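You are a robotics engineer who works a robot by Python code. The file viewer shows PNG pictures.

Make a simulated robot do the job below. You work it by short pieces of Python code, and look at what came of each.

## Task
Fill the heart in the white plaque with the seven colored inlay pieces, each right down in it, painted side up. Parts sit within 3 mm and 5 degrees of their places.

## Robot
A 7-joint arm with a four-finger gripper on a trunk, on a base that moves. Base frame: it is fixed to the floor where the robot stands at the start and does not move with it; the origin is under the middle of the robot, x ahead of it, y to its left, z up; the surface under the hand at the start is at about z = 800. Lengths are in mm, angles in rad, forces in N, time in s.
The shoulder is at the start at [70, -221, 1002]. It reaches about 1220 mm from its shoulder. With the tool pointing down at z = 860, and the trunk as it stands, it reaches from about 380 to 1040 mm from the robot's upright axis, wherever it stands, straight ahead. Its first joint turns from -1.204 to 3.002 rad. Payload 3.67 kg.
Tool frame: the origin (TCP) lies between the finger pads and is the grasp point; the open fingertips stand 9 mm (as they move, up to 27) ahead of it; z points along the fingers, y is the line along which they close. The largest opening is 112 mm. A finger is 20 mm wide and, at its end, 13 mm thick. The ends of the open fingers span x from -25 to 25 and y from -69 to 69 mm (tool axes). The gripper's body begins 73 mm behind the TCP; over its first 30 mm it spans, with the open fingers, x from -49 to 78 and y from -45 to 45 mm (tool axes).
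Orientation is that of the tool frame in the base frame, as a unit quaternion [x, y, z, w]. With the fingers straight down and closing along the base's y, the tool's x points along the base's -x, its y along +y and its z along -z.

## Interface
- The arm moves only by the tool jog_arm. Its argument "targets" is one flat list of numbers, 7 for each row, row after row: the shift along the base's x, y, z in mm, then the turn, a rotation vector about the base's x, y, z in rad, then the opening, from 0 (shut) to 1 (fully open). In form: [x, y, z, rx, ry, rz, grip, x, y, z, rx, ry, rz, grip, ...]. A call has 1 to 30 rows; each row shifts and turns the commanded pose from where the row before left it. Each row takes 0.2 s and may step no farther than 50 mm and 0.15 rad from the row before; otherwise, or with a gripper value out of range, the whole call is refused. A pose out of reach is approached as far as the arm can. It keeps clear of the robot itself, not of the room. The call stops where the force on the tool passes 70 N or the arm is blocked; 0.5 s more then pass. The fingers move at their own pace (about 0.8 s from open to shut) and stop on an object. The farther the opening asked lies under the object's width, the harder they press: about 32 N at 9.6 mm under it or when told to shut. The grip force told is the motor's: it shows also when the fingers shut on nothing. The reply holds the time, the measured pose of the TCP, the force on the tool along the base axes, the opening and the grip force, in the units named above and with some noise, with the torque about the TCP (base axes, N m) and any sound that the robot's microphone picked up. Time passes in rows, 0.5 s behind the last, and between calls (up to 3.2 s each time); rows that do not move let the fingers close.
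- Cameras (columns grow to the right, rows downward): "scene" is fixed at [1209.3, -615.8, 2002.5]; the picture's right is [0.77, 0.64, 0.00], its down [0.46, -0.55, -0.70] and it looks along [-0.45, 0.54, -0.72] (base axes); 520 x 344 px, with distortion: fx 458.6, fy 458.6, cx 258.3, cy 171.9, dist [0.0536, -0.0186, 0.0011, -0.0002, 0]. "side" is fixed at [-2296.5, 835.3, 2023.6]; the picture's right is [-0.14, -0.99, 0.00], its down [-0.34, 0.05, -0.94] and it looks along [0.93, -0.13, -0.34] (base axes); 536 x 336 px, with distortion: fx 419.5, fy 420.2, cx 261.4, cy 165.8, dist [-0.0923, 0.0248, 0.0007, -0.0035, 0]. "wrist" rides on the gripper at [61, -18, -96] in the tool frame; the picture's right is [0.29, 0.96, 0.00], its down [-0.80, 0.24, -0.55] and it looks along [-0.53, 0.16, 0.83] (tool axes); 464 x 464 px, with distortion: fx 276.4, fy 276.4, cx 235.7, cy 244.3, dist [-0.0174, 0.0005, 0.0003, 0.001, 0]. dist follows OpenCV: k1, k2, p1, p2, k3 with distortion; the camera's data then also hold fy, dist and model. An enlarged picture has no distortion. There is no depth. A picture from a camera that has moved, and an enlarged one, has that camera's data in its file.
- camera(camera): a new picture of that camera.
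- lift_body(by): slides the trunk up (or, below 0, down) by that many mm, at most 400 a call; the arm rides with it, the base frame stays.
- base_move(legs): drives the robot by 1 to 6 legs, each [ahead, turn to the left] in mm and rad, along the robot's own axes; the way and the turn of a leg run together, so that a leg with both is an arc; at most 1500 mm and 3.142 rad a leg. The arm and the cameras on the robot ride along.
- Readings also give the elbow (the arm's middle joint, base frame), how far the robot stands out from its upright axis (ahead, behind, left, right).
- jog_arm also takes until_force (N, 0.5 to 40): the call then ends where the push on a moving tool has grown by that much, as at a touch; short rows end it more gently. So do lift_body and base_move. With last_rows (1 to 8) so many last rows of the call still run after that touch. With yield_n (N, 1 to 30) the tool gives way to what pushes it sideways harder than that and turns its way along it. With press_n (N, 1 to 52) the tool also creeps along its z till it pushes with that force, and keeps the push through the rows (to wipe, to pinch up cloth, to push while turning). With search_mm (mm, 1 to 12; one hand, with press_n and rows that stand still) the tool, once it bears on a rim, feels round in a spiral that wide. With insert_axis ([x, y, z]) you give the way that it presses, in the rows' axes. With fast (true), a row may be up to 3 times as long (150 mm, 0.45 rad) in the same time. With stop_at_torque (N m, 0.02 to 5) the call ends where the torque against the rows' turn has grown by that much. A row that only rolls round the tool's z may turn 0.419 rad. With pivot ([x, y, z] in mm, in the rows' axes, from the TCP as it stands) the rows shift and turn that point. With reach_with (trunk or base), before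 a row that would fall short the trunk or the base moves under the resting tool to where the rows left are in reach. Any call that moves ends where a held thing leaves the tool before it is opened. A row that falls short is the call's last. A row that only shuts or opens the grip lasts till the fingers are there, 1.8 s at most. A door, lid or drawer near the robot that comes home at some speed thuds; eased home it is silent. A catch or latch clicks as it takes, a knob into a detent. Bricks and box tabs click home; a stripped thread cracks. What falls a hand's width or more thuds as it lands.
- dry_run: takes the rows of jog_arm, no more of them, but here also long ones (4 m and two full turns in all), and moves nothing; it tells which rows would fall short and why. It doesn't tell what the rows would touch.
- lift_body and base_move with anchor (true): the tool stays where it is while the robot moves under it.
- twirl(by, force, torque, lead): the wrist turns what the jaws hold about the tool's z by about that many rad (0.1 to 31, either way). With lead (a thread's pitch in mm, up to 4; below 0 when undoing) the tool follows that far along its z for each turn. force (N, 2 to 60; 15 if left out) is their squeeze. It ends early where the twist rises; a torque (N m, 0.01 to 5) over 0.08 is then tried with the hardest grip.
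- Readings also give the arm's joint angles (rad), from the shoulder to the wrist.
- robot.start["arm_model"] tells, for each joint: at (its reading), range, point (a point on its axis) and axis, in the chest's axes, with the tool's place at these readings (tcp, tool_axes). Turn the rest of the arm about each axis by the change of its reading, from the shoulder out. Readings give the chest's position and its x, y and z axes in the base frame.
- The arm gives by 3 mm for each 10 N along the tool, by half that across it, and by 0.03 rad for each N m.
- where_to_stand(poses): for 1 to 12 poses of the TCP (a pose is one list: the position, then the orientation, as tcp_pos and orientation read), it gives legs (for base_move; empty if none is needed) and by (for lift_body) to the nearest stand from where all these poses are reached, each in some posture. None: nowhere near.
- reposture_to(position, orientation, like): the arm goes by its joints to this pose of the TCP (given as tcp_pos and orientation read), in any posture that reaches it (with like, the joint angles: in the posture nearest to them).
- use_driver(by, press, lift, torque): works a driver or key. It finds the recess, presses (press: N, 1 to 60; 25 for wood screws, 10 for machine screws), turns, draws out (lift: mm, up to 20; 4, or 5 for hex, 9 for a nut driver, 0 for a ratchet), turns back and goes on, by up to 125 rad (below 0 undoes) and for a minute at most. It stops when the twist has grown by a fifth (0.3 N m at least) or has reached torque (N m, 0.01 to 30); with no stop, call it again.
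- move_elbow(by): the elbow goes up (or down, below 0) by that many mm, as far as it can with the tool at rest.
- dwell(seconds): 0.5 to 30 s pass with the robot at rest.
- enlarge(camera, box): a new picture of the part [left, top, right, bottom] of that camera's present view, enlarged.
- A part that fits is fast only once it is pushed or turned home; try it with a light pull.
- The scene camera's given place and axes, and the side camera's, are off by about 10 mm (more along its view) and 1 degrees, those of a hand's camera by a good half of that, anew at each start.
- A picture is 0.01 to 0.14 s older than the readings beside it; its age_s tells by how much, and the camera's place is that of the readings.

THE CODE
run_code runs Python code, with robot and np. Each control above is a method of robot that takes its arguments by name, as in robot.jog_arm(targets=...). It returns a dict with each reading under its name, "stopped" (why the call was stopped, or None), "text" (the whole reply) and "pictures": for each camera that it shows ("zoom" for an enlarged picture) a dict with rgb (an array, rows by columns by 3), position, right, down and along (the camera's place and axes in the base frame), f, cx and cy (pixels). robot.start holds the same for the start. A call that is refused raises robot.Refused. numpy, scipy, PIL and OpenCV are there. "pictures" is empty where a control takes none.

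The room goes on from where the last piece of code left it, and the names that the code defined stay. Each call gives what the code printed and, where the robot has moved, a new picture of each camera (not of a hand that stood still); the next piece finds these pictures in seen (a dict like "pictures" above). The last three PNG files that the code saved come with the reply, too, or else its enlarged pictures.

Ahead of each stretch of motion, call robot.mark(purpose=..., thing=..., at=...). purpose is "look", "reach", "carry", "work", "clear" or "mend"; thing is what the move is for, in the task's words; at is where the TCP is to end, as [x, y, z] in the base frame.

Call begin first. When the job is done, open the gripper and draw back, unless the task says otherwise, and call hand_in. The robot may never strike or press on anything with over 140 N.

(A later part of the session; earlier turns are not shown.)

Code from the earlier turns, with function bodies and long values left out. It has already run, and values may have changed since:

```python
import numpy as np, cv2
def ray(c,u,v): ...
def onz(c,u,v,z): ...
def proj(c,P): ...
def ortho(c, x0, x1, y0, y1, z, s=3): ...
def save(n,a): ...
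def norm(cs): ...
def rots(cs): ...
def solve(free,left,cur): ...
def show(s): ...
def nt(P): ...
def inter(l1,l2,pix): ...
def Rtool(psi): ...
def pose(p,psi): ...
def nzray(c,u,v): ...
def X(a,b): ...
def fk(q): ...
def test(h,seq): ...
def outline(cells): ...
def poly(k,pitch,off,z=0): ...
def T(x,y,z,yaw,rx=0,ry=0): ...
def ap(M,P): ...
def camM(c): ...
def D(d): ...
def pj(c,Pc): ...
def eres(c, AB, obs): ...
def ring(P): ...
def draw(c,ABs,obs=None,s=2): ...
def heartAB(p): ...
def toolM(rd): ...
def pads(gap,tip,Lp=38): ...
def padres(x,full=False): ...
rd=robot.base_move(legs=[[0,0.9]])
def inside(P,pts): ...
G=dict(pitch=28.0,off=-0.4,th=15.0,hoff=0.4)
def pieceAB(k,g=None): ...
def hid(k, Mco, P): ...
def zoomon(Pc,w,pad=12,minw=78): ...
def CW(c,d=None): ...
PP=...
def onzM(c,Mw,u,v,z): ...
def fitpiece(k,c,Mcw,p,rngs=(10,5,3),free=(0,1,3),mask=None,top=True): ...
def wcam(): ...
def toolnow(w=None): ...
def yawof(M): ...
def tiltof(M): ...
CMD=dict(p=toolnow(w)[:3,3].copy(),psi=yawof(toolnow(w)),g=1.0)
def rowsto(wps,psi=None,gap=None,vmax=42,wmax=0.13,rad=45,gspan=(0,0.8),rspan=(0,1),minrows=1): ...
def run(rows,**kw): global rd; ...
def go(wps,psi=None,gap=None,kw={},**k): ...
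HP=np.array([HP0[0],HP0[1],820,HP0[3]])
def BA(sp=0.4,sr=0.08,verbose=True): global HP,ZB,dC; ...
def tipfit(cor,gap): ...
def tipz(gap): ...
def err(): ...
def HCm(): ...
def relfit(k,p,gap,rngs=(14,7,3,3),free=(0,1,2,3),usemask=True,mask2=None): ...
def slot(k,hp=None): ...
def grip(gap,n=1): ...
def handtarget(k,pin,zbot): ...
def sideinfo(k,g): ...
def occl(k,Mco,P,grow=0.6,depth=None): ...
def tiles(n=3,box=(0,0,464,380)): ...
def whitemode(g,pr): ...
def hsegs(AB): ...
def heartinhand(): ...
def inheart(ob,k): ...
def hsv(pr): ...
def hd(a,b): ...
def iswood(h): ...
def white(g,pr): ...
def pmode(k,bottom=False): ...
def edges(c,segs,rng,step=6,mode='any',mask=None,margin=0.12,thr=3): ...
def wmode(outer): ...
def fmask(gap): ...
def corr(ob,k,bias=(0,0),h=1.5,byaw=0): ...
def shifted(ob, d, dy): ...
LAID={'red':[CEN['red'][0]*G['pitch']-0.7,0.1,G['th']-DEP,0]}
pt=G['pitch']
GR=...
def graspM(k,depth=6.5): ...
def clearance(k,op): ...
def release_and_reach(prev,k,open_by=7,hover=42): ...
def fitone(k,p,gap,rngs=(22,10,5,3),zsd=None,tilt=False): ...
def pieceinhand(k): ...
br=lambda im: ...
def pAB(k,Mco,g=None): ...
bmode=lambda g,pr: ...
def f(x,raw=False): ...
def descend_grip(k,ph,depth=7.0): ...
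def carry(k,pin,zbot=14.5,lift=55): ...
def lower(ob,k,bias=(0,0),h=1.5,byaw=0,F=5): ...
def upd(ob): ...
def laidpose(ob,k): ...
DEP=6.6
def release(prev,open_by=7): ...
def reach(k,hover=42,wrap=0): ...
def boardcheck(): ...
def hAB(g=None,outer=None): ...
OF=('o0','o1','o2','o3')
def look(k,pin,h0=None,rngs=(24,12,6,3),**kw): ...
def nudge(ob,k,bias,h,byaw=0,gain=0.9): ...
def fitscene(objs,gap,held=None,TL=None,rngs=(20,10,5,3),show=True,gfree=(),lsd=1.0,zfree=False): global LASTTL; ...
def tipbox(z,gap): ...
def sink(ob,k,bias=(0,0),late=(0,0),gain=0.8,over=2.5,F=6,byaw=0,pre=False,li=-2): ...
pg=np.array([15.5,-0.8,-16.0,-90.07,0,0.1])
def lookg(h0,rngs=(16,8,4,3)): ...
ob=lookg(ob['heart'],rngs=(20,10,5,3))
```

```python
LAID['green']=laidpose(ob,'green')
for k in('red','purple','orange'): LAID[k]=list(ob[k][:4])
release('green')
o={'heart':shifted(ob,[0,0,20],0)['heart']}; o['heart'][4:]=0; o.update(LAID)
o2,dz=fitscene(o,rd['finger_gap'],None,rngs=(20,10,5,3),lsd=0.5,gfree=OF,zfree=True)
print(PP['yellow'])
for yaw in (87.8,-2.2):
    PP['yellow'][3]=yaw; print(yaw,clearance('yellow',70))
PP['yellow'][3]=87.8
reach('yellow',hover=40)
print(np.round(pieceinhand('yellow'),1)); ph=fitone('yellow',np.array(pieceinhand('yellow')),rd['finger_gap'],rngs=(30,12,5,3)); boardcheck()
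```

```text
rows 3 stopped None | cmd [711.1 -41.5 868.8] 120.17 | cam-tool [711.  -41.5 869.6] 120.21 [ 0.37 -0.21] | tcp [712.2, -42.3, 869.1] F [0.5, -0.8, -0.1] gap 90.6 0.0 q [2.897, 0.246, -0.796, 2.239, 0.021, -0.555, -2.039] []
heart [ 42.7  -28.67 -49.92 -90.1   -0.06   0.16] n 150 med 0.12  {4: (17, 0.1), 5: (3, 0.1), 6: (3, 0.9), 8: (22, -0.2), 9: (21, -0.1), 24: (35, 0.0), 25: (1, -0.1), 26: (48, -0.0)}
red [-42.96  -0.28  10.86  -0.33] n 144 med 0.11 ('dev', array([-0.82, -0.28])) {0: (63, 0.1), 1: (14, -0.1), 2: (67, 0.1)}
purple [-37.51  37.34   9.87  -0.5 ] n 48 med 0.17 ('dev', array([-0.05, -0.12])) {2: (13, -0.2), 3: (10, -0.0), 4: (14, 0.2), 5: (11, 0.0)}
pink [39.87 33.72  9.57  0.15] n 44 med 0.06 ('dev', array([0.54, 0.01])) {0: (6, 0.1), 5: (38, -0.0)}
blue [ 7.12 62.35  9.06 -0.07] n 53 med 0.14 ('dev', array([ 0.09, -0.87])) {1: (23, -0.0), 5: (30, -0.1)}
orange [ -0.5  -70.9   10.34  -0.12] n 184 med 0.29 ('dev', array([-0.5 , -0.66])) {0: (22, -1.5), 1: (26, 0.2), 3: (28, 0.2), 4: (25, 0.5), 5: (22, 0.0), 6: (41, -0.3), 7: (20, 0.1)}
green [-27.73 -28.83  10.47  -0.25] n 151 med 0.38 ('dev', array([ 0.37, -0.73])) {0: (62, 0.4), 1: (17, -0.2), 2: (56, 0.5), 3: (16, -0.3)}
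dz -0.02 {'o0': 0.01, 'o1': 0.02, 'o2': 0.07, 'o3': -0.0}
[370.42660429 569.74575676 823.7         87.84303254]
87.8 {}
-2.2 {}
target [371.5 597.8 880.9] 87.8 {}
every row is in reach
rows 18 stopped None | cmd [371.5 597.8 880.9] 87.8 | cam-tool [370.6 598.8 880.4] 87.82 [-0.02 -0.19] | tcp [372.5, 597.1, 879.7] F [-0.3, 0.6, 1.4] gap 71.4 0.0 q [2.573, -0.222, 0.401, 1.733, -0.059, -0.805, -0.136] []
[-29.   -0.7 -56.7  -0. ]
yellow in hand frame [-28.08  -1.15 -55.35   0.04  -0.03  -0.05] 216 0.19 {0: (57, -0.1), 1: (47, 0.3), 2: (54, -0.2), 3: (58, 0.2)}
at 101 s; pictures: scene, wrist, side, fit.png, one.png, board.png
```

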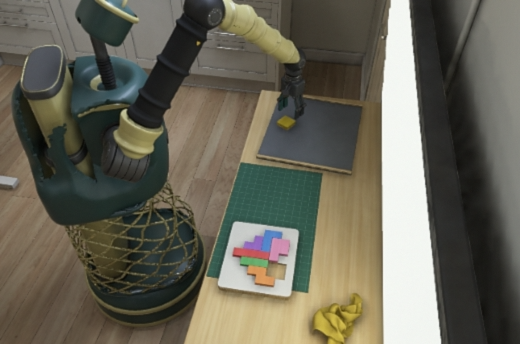

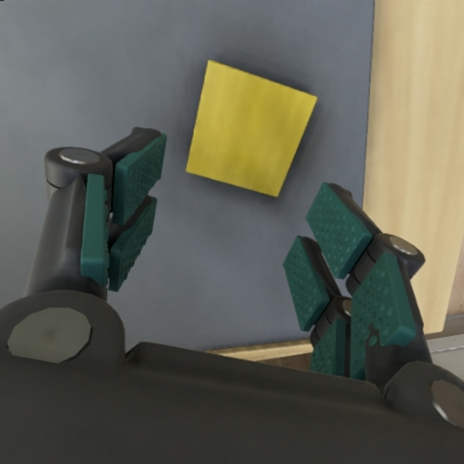

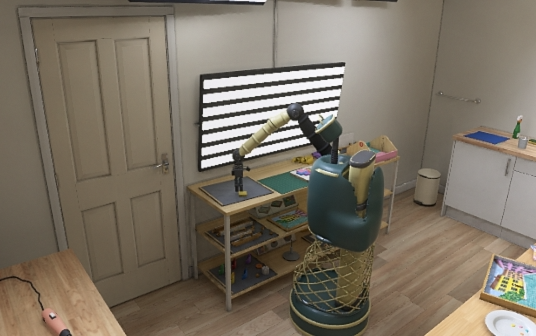

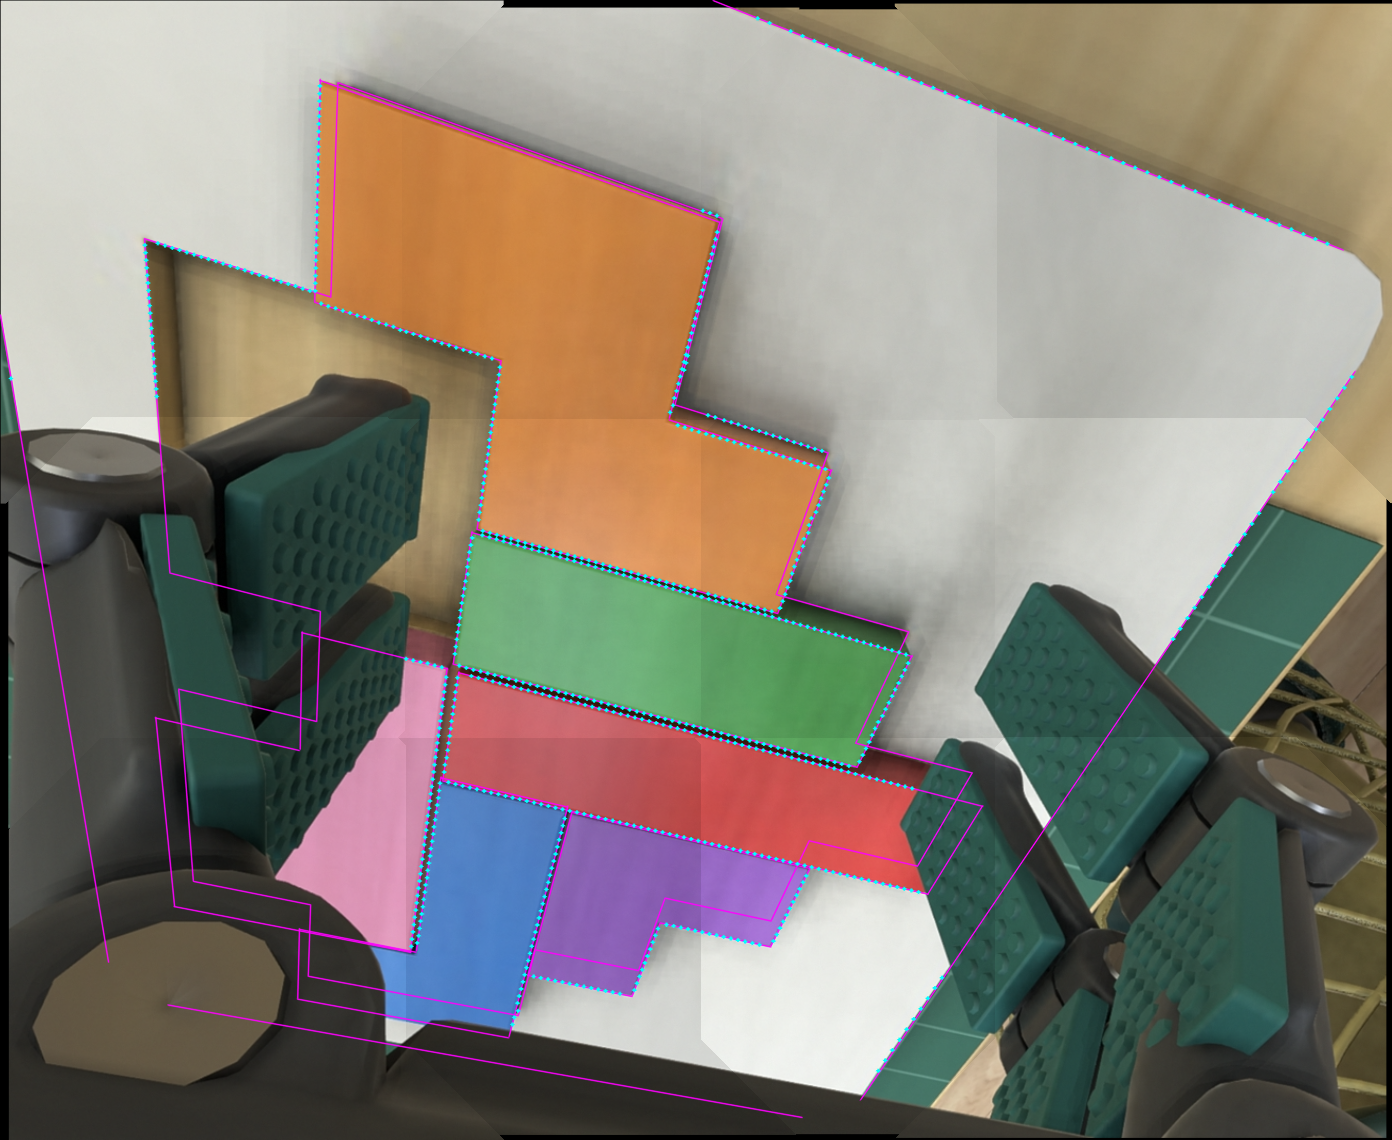

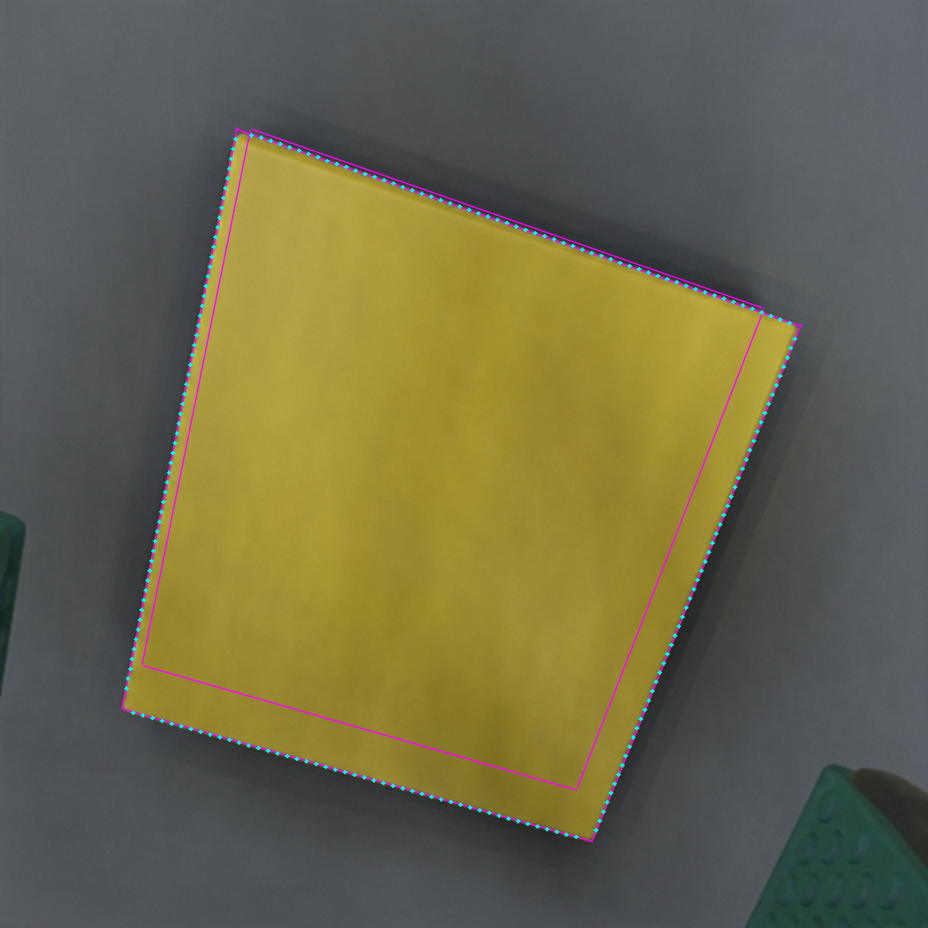

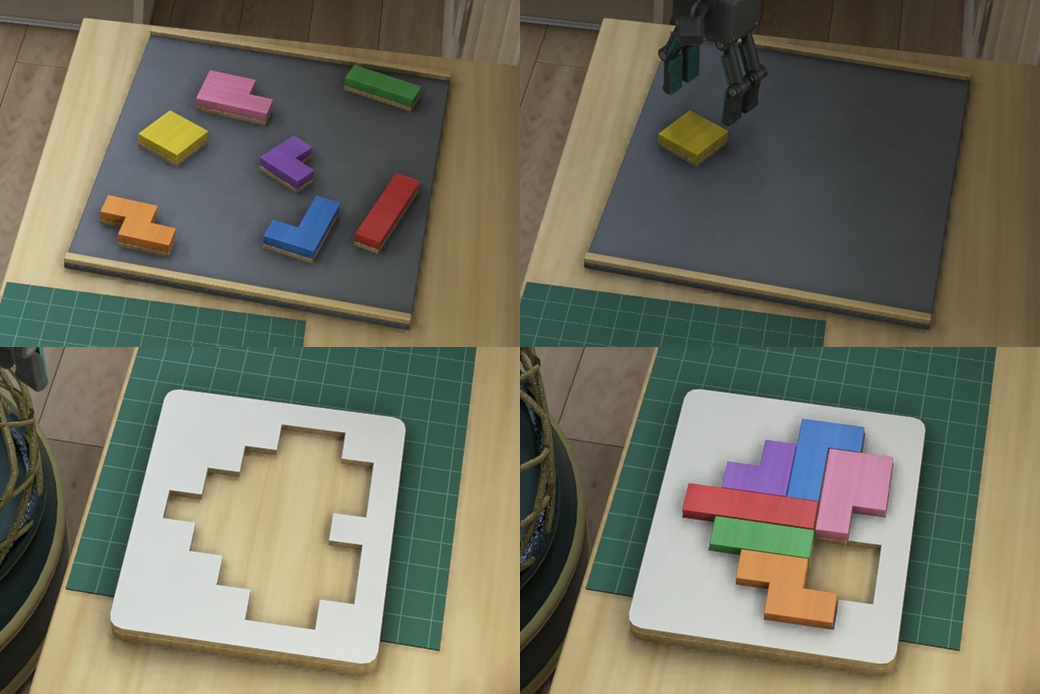

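```python
for k in('red','purple','orange','green'): LAID[k]=[o2[k][0],o2[k][1],G['th']-DEP,o2[k][3]]
LAID['red'][1]=0.0
GR['yellow']=((2*pt+16,-1.5*pt),0,2*pt-.5)
pin=descend_grip('yellow',ph,5.2)
pin=fitone('yellow',pin[:4],rd['finger_gap'],rngs=(4,3))
if abs(rd['finger_gap']-55.5)<2.5 and abs(pin[2]+18.6)<2.2 and -33<pin[0]<-27.5:
    HP[:3]=[713.2,8.8,819.3]
    carry('yellow',pin,zbot=14.5); ob=look('yellow',pin,lsd=0.5)
```

```text
move [  0.51   1.95 -36.81] 0.04
rows 5 stopped None | cmd [372.  599.7 844.1] 87.84 | cam-tool [371.6 599.2 843.5] 87.67 [-0.05 -0.22] | tcp [371.2, 598.2, 842.5] F [0.1, 0.2, 1.1] gap 55.6 29.8 q [2.525, -0.239, 0.389, 1.74, -0.063, -0.749, -0.133] []
yellow in hand frame [-29.63  -0.74 -19.03   0.04  -0.11   0.16] 227 0.11 {0: (60, -0.0), 1: (48, 0.1), 2: (56, 0.0), 3: (63, 0.1)}
yellow in hand frame [-29.63  -0.76 -19.05   0.03  -0.     0.02] 229 0.1 {0: (61, -0.0), 1: (49, 0.0), 2: (56, 0.1), 3: (63, 0.0)}
every row is in reach
rows 20 stopped None | cmd [796.1   9.4 869.8] 30.34 | cam-tool [794.7  10.8 868. ] 30.46 [ 0.16 -0.07] | tcp [794.0, 9.8, 867.9] F [0.5, 0.4, 0.2] gap 55.6 29.6 q [2.854, 0.386, -0.641, 2.03, -0.192, -0.658, -0.202] []
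heart [-70.74  38.76 -48.09  -0.39  -0.03   0.33] n 61 med 0.07  {8: (5, -0.1), 25: (24, -0.0), 26: (32, 0.0)}
yellow [-29.61  -0.7  -19.07   0.02  -0.03   0.04] n 212 med 0.09  {0: (57, -0.0), 1: (45, 0.0), 2: (52, 0.0), 3: (58, 0.0)}
red [-42.96   0.38  10.3   -0.26] n 90 med 0.39 ('dev', array([-0.82,  0.38])) {0: (39, 0.5), 2: (51, 0.4)}
purple [-37.56  36.97  10.3   -0.59] n 37 med 0.12 ('dev', array([-0.1 , -0.49])) {0: (19, 0.1), 1: (18, 0.0)}
pink [39.49 33.24 10.3   0.08] n 53 med 0.11 ('dev', array([ 0.16, -0.47])) {1: (13, -0.0), 2: (6, -2.6), 4: (34, -0.1)}
blue [ 6.89 62.41 10.3  -0.24] n 103 med 0.25 ('dev', array([-0.14, -0.81])) {0: (31, -0.1), 1: (34, 0.3), 2: (12, 2.8), 3: (8, -1.6), 5: (18, 0.3)}
orange [ -0.6  -70.94  10.3    0.2 ] n 120 med 0.29 ('dev', array([-0.6, -0.7])) {2: (39, 0.0), 3: (24, -0.0), 4: (28, 2.0), 6: (29, -0.2)}
green [-27.73 -28.51  10.3   -0.14] n 40 med 0.04 ('dev', array([ 0.37, -0.41])) {2: (40, 0.0)}
dz -0.01 {'o0': 0.0, 'o1': 0.08, 'o2': 0.01, 'o3': 0.0}
yellow bottom centre in heart frame: dev [-0.83  2.95] height 12.34 rot [ 0.   -0.29  0.41]
at 107 s; pictures: scene, wrist, side, one.png, fit.png
```

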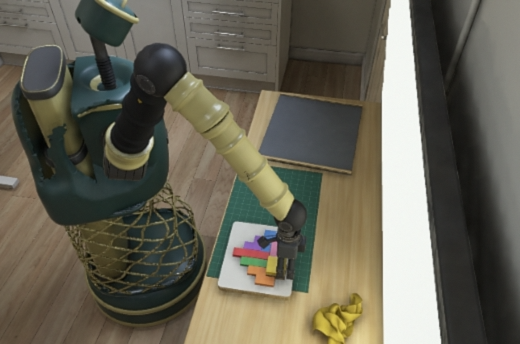

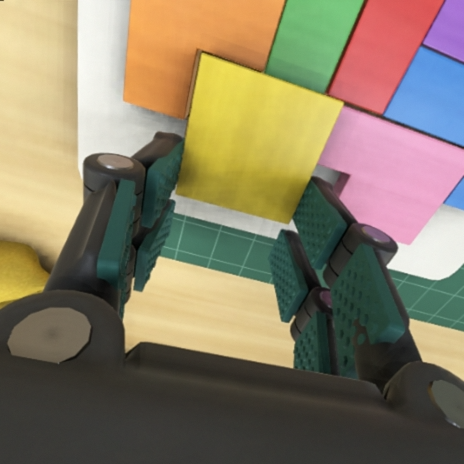

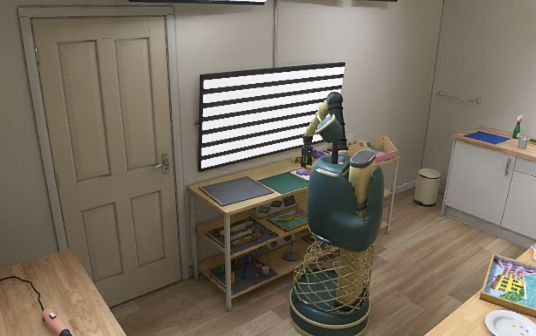

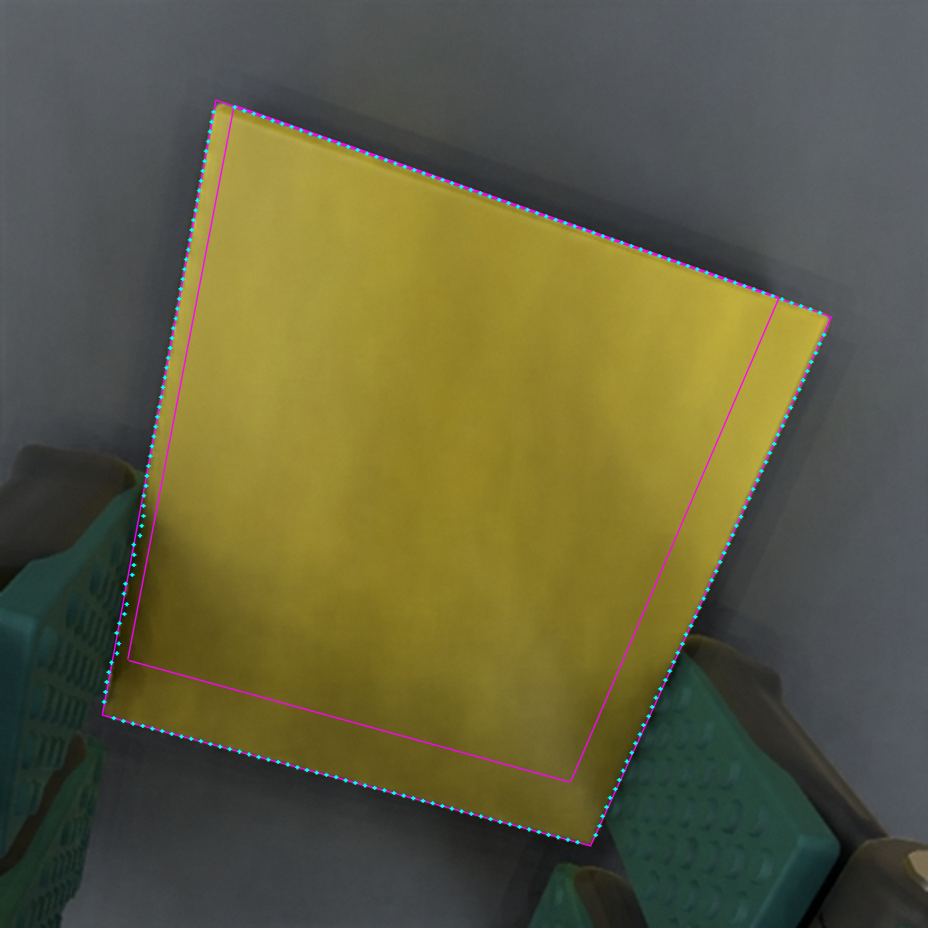

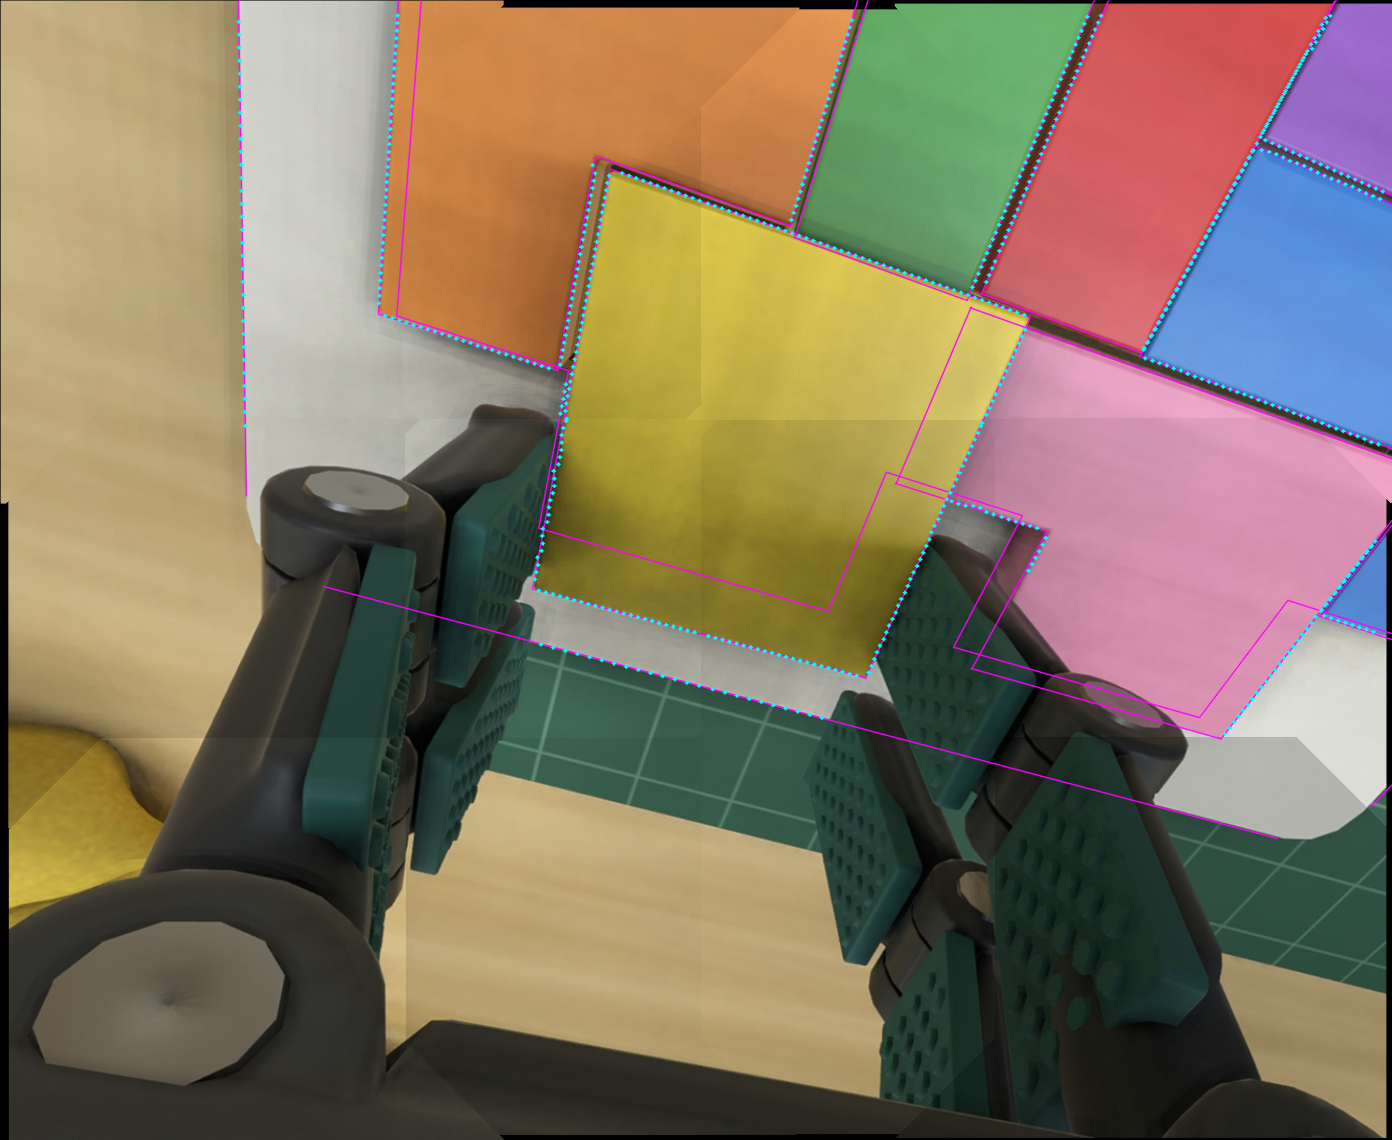

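```python
robot.mark(purpose='carry',thing='yellow inlay piece',at=[797,8,849])
ob=nudge(ob,'yellow',(0.9,-0.4),12.3,byaw=0.05,gain=0.9)
ob=look('yellow',ob['yellow'],ob['heart'],rngs=(16,8,4,3),lsd=0.4)
```

```text
yellow bottom centre in heart frame: dev [-0.83  2.95] height 12.34 rot [ 0.   -0.29  0.41]
move [ 2.95 -1.95 -0.04] -0.36
rows 2 stopped None | cmd [799.    7.4 869.7] 29.97 | cam-tool [797.5   9.3 869. ] 29.96 [ 0.08 -0.03] | tcp [799.1, 6.2, 869.1] F [-0.6, 0.3, -0.8] gap 55.6 29.0 q [2.854, 0.389, -0.646, 2.021, -0.19, -0.663, -0.201] []
heart [-72.44  42.74 -49.54   0.1   -0.19   0.26] n 59 med 0.07  {25: (27, -0.0), 26: (32, 0.0)}
yellow [-29.62  -0.71 -19.06   0.05  -0.01   0.04] n 212 med 0.11  {0: (57, 0.1), 1: (45, 0.0), 2: (52, 0.1), 3: (58, 0.0)}
red [-42.96   0.33  10.3   -0.25] n 90 med 0.6 ('dev', array([-0.82,  0.33])) {0: (39, 0.8), 2: (51, 0.6)}
purple [-37.56  37.2   10.3   -0.54] n 31 med 1.21 ('dev', array([-0.1 , -0.26])) {0: (17, 1.9), 1: (14, -0.0)}
pink [39.51 33.45 10.3   0.04] n 108 med 0.28 ('dev', array([ 0.17, -0.26])) {1: (16, 0.5), 2: (9, -1.4), 3: (4, 0.1), 4: (29, -0.3), 5: (50, 0.0)}
blue [ 6.72 62.41 10.3  -0.15] n 58 med 0.12 ('dev', array([-0.3 , -0.81])) {0: (31, -0.1), 2: (7, 2.2), 3: (5, 0.0), 5: (15, 0.1)}
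orange [ -0.45 -71.    10.3    0.05] n 91 med 0.12 ('dev', array([-0.45, -0.76])) {2: (40, -0.1), 3: (22, -0.0), 6: (29, -0.2)}
green [-27.73 -28.58  10.3   -0.15] n 41 med 0.06 ('dev', array([ 0.37, -0.48])) {2: (41, 0.1)}
dz -0.06 {'o0': 0.0, 'o1': 0.12, 'o2': -0.02, 'o3': 0.0}
yellow bottom centre in heart frame: dev [ 0.53 -1.43] height 13.64 rot [ 0.18 -0.22 -0.04]
at 108 s; pictures: scene, wrist, side, fit.png
```

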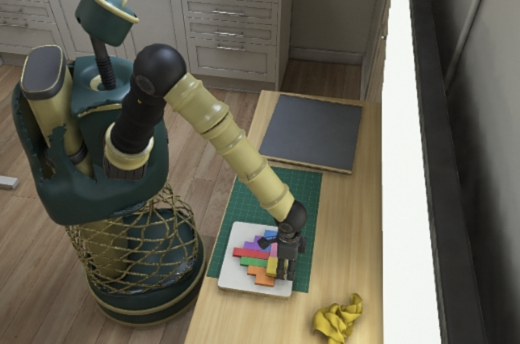

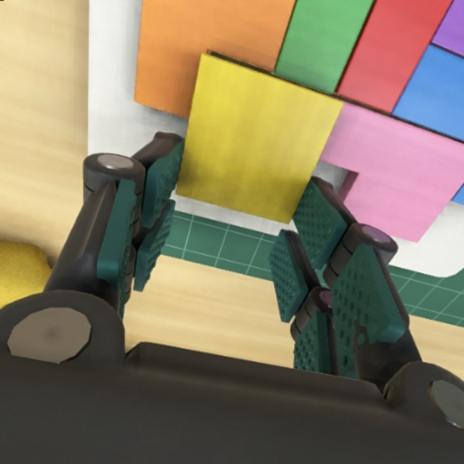

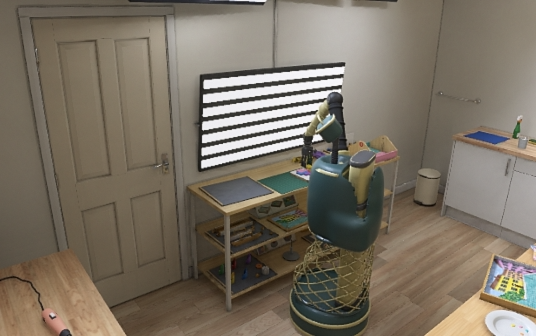

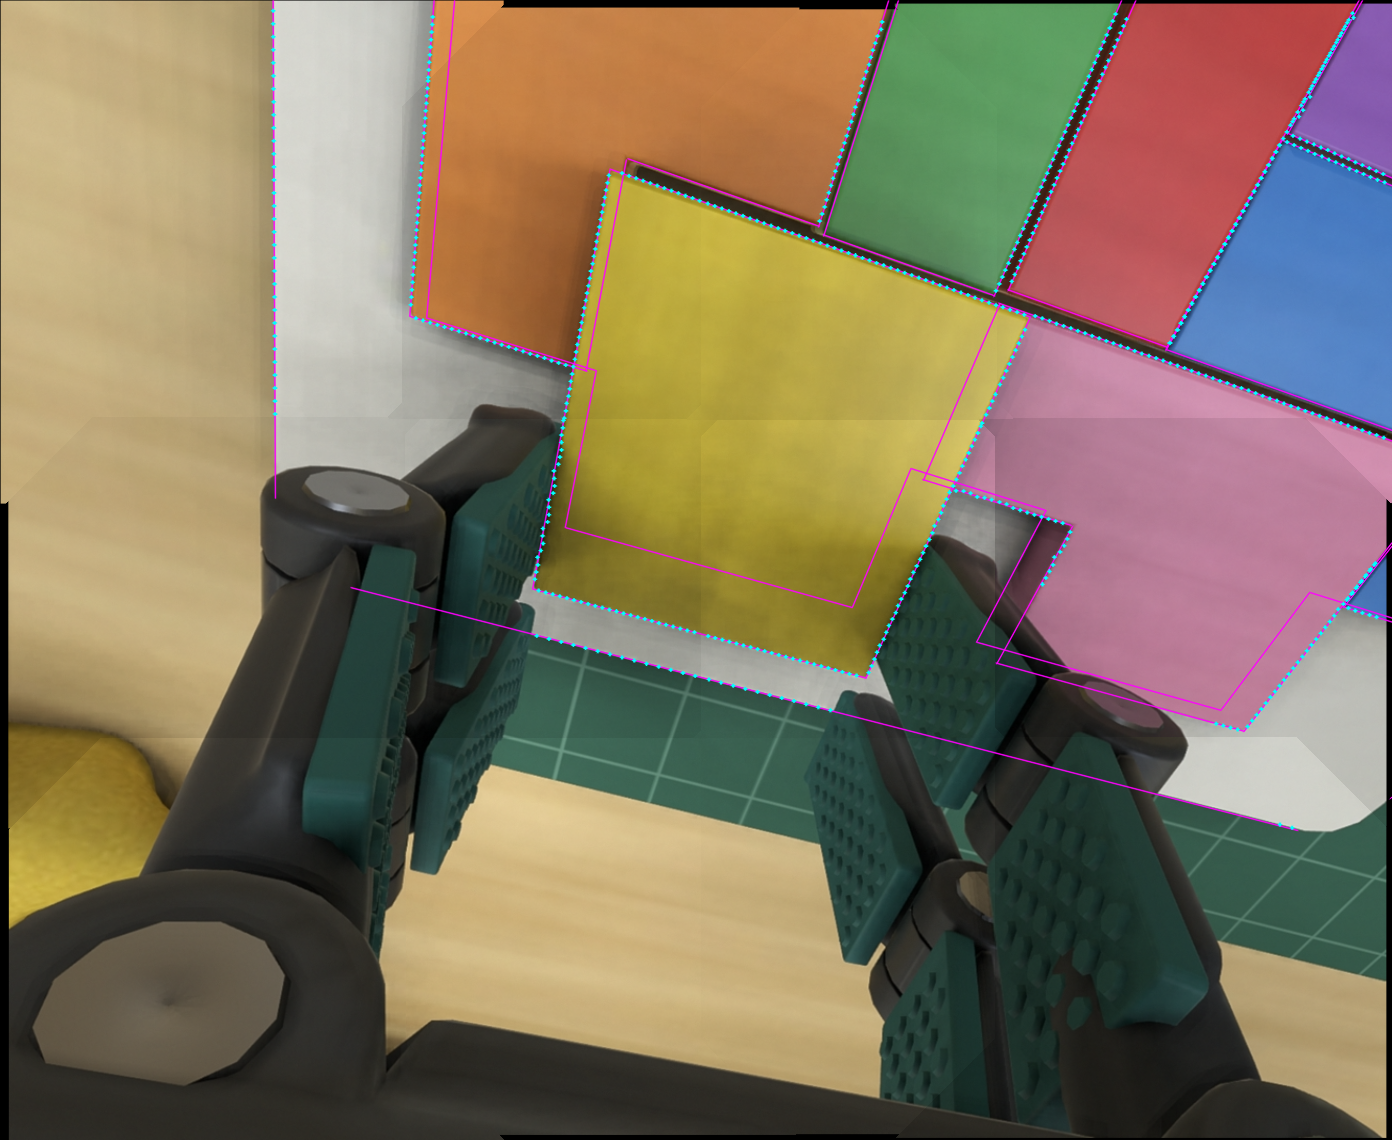

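```python
ob=lower(ob,'yellow',(0.7,-0.5),2.4,byaw=0.0,F=3)
if rd['stopped']:
    h0=np.array(heartinhand()); ob['heart'][2]=h0[2]
ob=look('yellow',ob['yellow'],ob['heart'],rngs=(20,10,5,3),lsd=0.4)
```

```text
yellow bottom centre in heart frame: dev [ 0.53 -1.43] height 13.64 rot [ 0.18 -0.22 -0.04]
move [ -0.33   0.91 -11.24] 0.04
rows 5 stopped None | cmd [798.7   8.3 858.5] 30.02 | cam-tool [795.9   7.5 859.3] 29.96 [0.13 0.01] | tcp [795.7, 6.8, 858.6] F [0.1, -0.4, 0.1] gap 55.6 29.7 q [2.84, 0.398, -0.644, 2.028, -0.192, -0.641, -0.201] []
heart [-71.24  42.02 -37.65   0.09   0.08   0.41] n 61 med 0.11  {25: (28, 0.0), 26: (33, 0.0)}
yellow [-29.62  -0.7  -19.07   0.04  -0.02   0.05] n 212 med 0.12  {0: (57, -0.0), 1: (45, 0.0), 2: (52, -0.0), 3: (58, 0.0)}
red [-42.96   0.35  10.3   -0.13] n 90 med 0.25 ('dev', array([-0.82,  0.35])) {0: (41, 0.2), 2: (49, 0.3)}
purple [-37.5   36.96  10.3   -0.58] n 20 med 0.25 ('dev', array([-0.04, -0.5 ])) {0: (13, 0.2), 1: (7, -0.0)}
pink [39.34 33.16 10.3   0.1 ] n 54 med 0.39 ('dev', array([ 0.01, -0.56])) {1: (19, 0.3), 2: (8, -3.4), 3: (5, -0.4), 4: (22, -0.3)}
blue [ 6.85 62.44 10.3  -0.23] n 68 med 0.16 ('dev', array([-0.17, -0.78])) {0: (34, -0.0), 1: (26, 0.3), 5: (8, 0.6)}
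orange [ -0.47 -70.78  10.3    0.02] n 126 med 0.13 ('dev', array([-0.47, -0.54])) {2: (42, -0.1), 3: (26, -0.1), 5: (28, 0.1), 6: (30, -0.2)}
green [-27.73 -28.4   10.3   -0.12] n 74 med 0.36 ('dev', array([ 0.37, -0.31])) {0: (31, 0.4), 2: (43, 0.3)}
dz -0.01 {'o0': -0.0, 'o1': 0.12, 'o2': 0.06, 'o3': 0.0}
yellow bottom centre in heart frame: dev [-0.61 -0.65] height 2.04 rot [-0.1  -0.36 -0.05]
at 110 s; pictures: scene, wrist, side, fit.png
```

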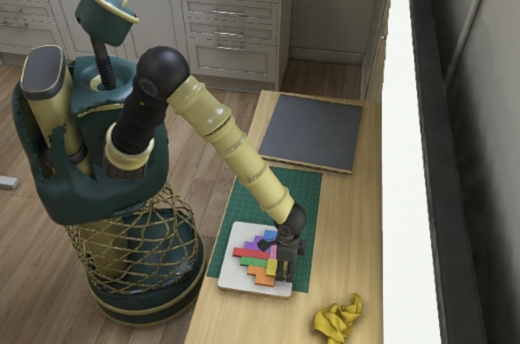

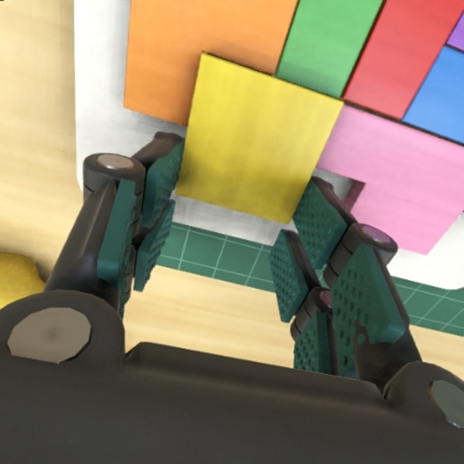

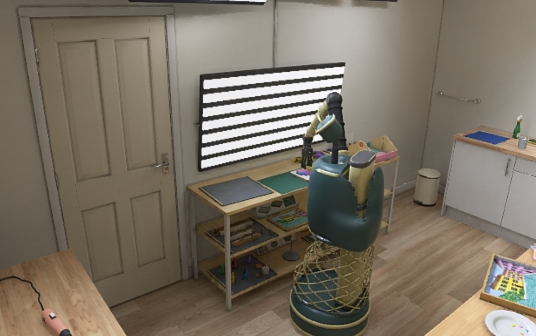

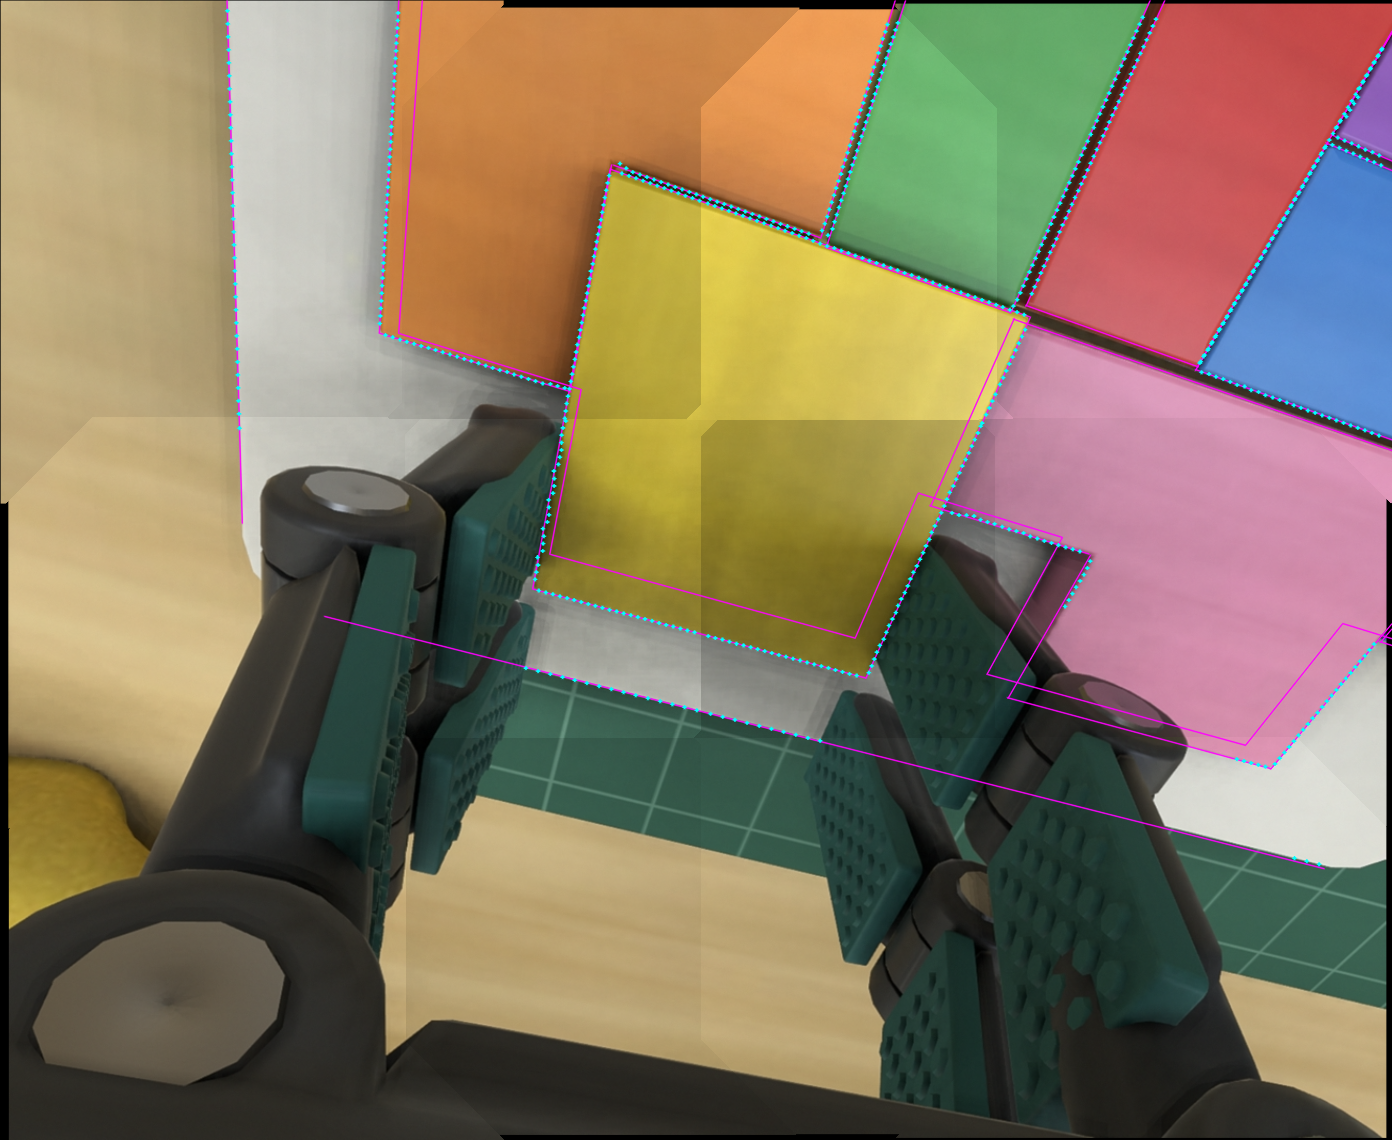

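```python
LAID['green'][0]=-pt-0.5
ob=sink(ob,'yellow',(-0.25,0.0),gain=0.9,pre=True,F=5)
ob=look('yellow',ob['yellow'],ob['heart'],rngs=(20,10,5,3),lsd=0.4)
```

```text
yellow bottom centre in heart frame: dev [-0.61 -0.65] height 2.04 rot [-0.1  -0.36 -0.05]
rows 6 stopped None | cmd [798.7   9.  847.3] 30.06 | cam-tool [796.4   9.6 848.9] 29.9 [-0.02  0.06] | tcp [796.9, 7.8, 849.4] F [-0.6, -0.5, 4.1] gap 55.6 29.4 q [2.824, 0.405, -0.639, 2.028, -0.192, -0.628, -0.199] []
expected -8.6 went -9.8 [-0.14, 0.08, 0.02]
heart [-72.37  41.93 -29.26   0.14  -0.04   0.24] n 64 med 0.13  {25: (28, -0.0), 26: (36, -0.0)}
yellow [-29.57  -0.58 -19.23   0.05  -0.06  -0.02] n 214 med 0.19  {0: (57, -0.3), 1: (46, 0.1), 2: (52, -0.2), 3: (59, 0.1)}
red [-42.96   0.15  10.3   -0.2 ] n 80 med 0.37 ('dev', array([-0.82,  0.15])) {0: (41, 0.3), 2: (39, 0.4)}
purple [-37.51  37.34  10.3   -0.5 ] n 0 med None ('dev', array([-0.05, -0.12])) {}
pink [39.55 33.46 10.3   0.03] n 132 med 0.25 ('dev', array([ 0.22, -0.25])) {0: (28, 0.1), 1: (24, -1.0), 2: (10, -0.4), 3: (7, -0.3), 4: (15, -2.3), 5: (48, -0.1)}
blue [ 6.72 62.24 10.3  -0.05] n 37 med 0.13 ('dev', array([-0.3 , -0.97])) {0: (37, 0.0)}
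orange [ -0.54 -70.88  10.3    0.04] n 99 med 0.14 ('dev', array([-0.54, -0.64])) {2: (42, -0.1), 3: (28, -0.0), 6: (29, -0.2)}
green [-28.59 -28.61  10.3   -0.2 ] n 71 med 0.38 ('dev', array([-0.5 , -0.51])) {0: (29, 0.4), 2: (42, 0.3)}
dz 0.0 {'o0': -0.0, 'o1': 0.1, 'o2': 0.06, 'o3': 0.0}
yellow bottom centre in heart frame: dev [ 0.59 -0.49] height -6.72 rot [-0.02 -0.26 -0.09]
at 111 s; pictures: scene, wrist, side, fit.png
```

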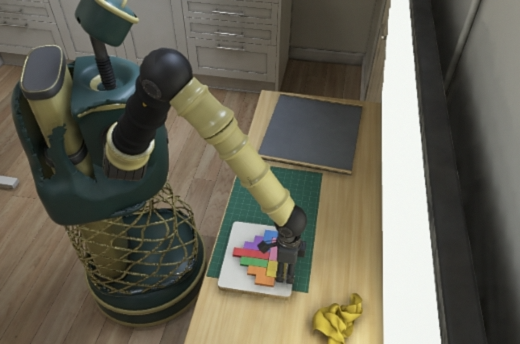

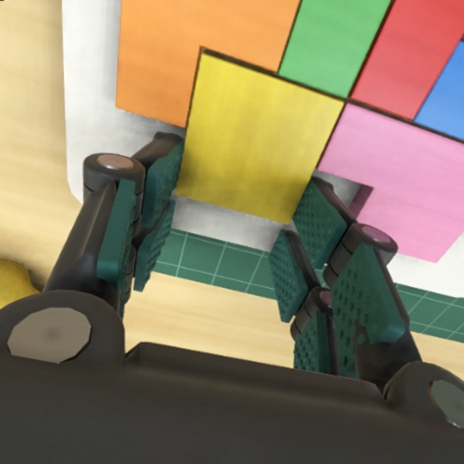

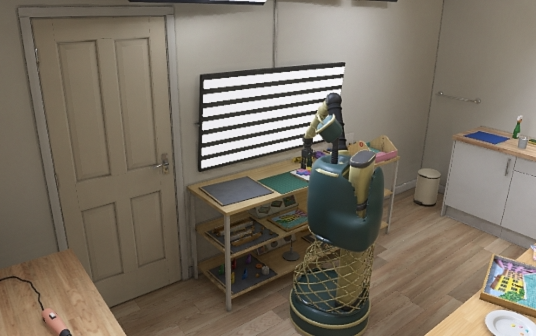

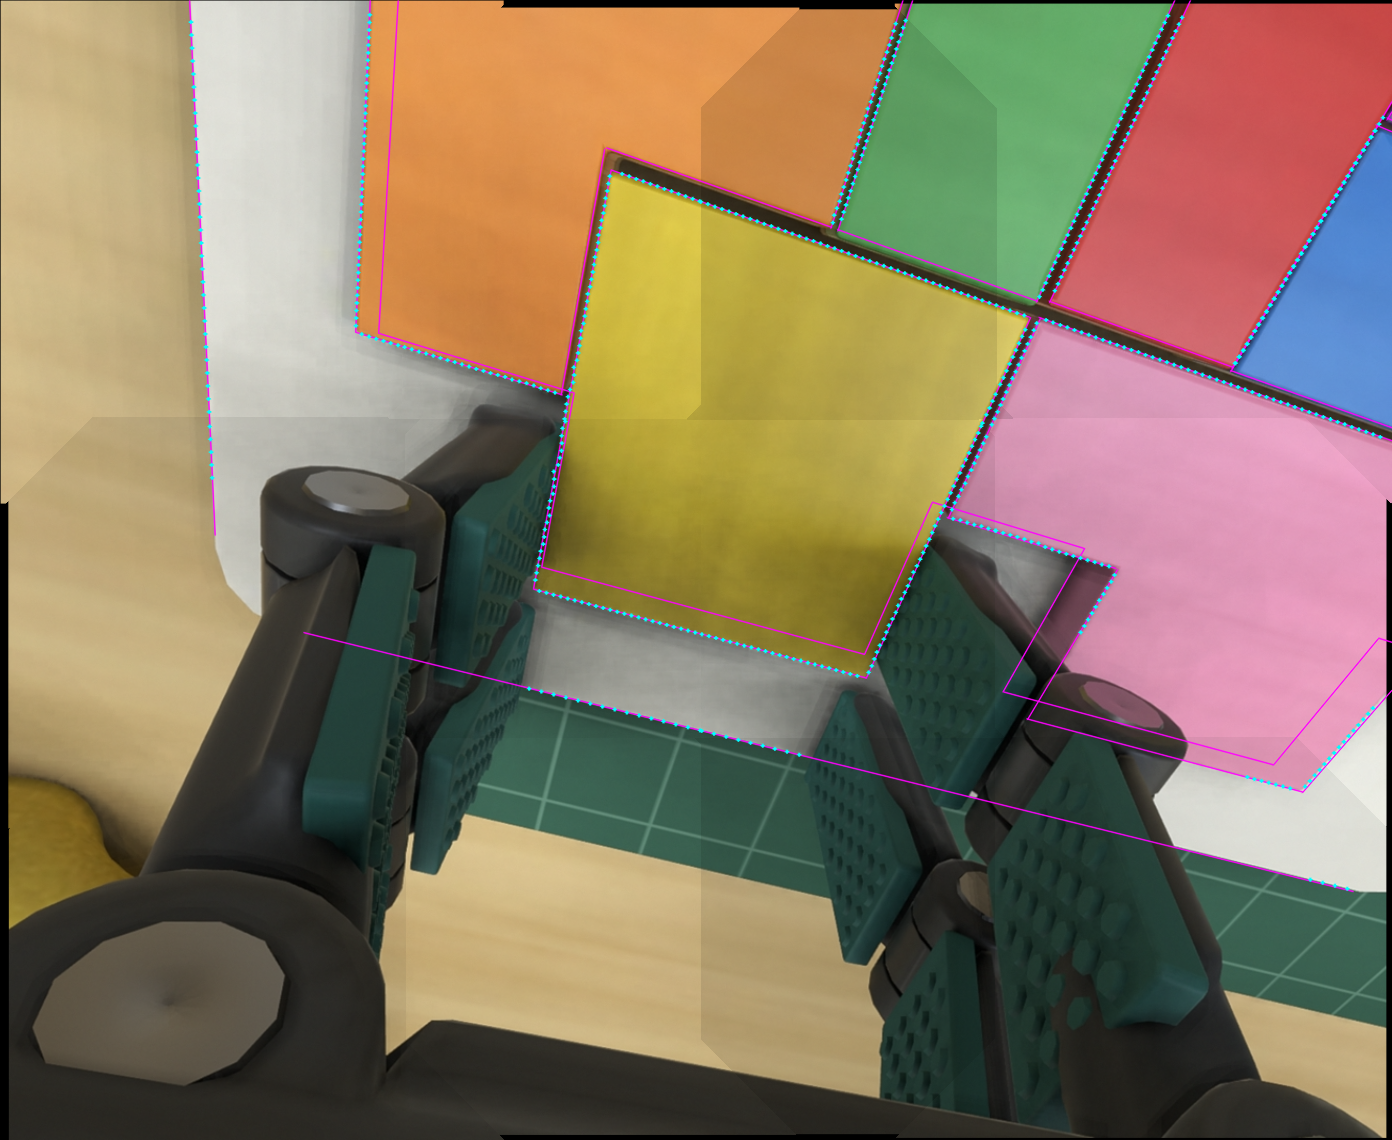

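```python
LAID['yellow']=laidpose(ob,'yellow')
a=CMD['p'].copy(); tg=np.array([668,-8,985.])
robot.mark(purpose='clear',thing='yellow inlay piece',at=list(map(float,tg)))
g1=(rd['finger_gap']+7)/112
run([[0,0,0,0,0,0,g1],[0,0,5,0,0,0,g1],[0,0,15,0,0,0,g1]])
go([CMD['p']+[0,0,40],tg],30,112,vmax=45,rad=30,gspan=(0.15,0.8))
o={'heart':heartinhand()}; o.update(LAID)
o3,dz=fitscene(o,112,None,rngs=(14,7,4,3),lsd=0.7,gfree=OF,zfree=True)
z2=robot.enlarge(camera='scene',box=[208,210,310,305])['pictures']['zoom']; save('fin.png',draw(z2,[]))
```

```text
rows 3 stopped None | cmd [798.7   9.  867.3] 30.06 | cam-tool [796.9   8.6 865.7] 29.96 [0.09 0.01] | tcp [797.7, 7.8, 866.7] F [0.2, 0.3, 1.2] gap 62.3 0.1 q [2.848, 0.389, -0.646, 2.021, -0.188, -0.661, -0.202] []
rows 7 stopped None | cmd [668.  -8. 985.] 30.0 | cam-tool [667.5 -10.5 986. ] 29.95 [-0.21  0.18] | tcp [666.9, -11.8, 985.7] F [0.3, 0.0, 0.6] gap 112.1 0.1 q [2.962, -0.044, -0.827, 2.244, 0.216, -0.82, -0.585] []
heart [  49.95   -7.58 -166.48    0.16   -0.01   -0.06] n 178 med 0.04  {3: (4, 0.2), 10: (6, -0.4), 24: (61, -0.0), 25: (41, -0.0), 26: (24, 0.0), 27: (42, 0.0)}
red [-42.78   0.35  13.93  -0.17] n 111 med 0.21 ('dev', array([-0.64,  0.35])) {0: (51, 0.0), 1: (10, 0.1), 2: (50, 0.8)}
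purple [-37.47  37.46   9.55  -0.26] n 65 med 0.24 ('dev', array([-0.01, -0.  ])) {1: (21, -0.2), 2: (10, 1.0), 3: (11, -0.4), 4: (12, -0.4), 5: (11, -0.0)}
pink [39.48 33.52 10.23  0.08] n 64 med 0.21 ('dev', array([ 0.14, -0.19])) {0: (8, -0.1), 1: (9, 0.0), 3: (18, 0.3), 4: (8, -0.5), 5: (21, 0.2)}
blue [ 6.51 62.57 10.78 -0.11] n 86 med 0.08 ('dev', array([-0.52, -0.65])) {1: (20, -0.1), 2: (8, 1.8), 3: (8, -0.1), 4: (18, 0.2), 5: (32, -0.0)}
orange [ -0.68 -70.84  10.38  -0.04] n 107 med 0.2 ('dev', array([-0.68, -0.6 ])) {0: (11, -0.1), 1: (12, -0.1), 2: (20, 0.3), 3: (10, -0.2), 4: (9, 0.2), 5: (11, -0.1), 6: (22, 0.1), 7: (12, -0.2)}
green [-27.93 -28.72   9.89  -0.09] n 58 med 0.08 ('dev', array([ 0.16, -0.62])) {0: (36, -0.0), 1: (10, -0.1), 3: (12, -0.3)}
yellow [ 42.48 -42.71  10.26   0.  ] n 60 med 0.06 ('dev', array([ 0.33, -0.57])) {0: (18, 0.0), 1: (20, 0.0), 3: (22, 0.1)}
dz 0.03 {'o0': -0.01, 'o1': 0.06, 'o2': 0.09, 'o3': -0.06}
at 116 s; pictures: scene, wrist, side, fit.png, fin.png
```

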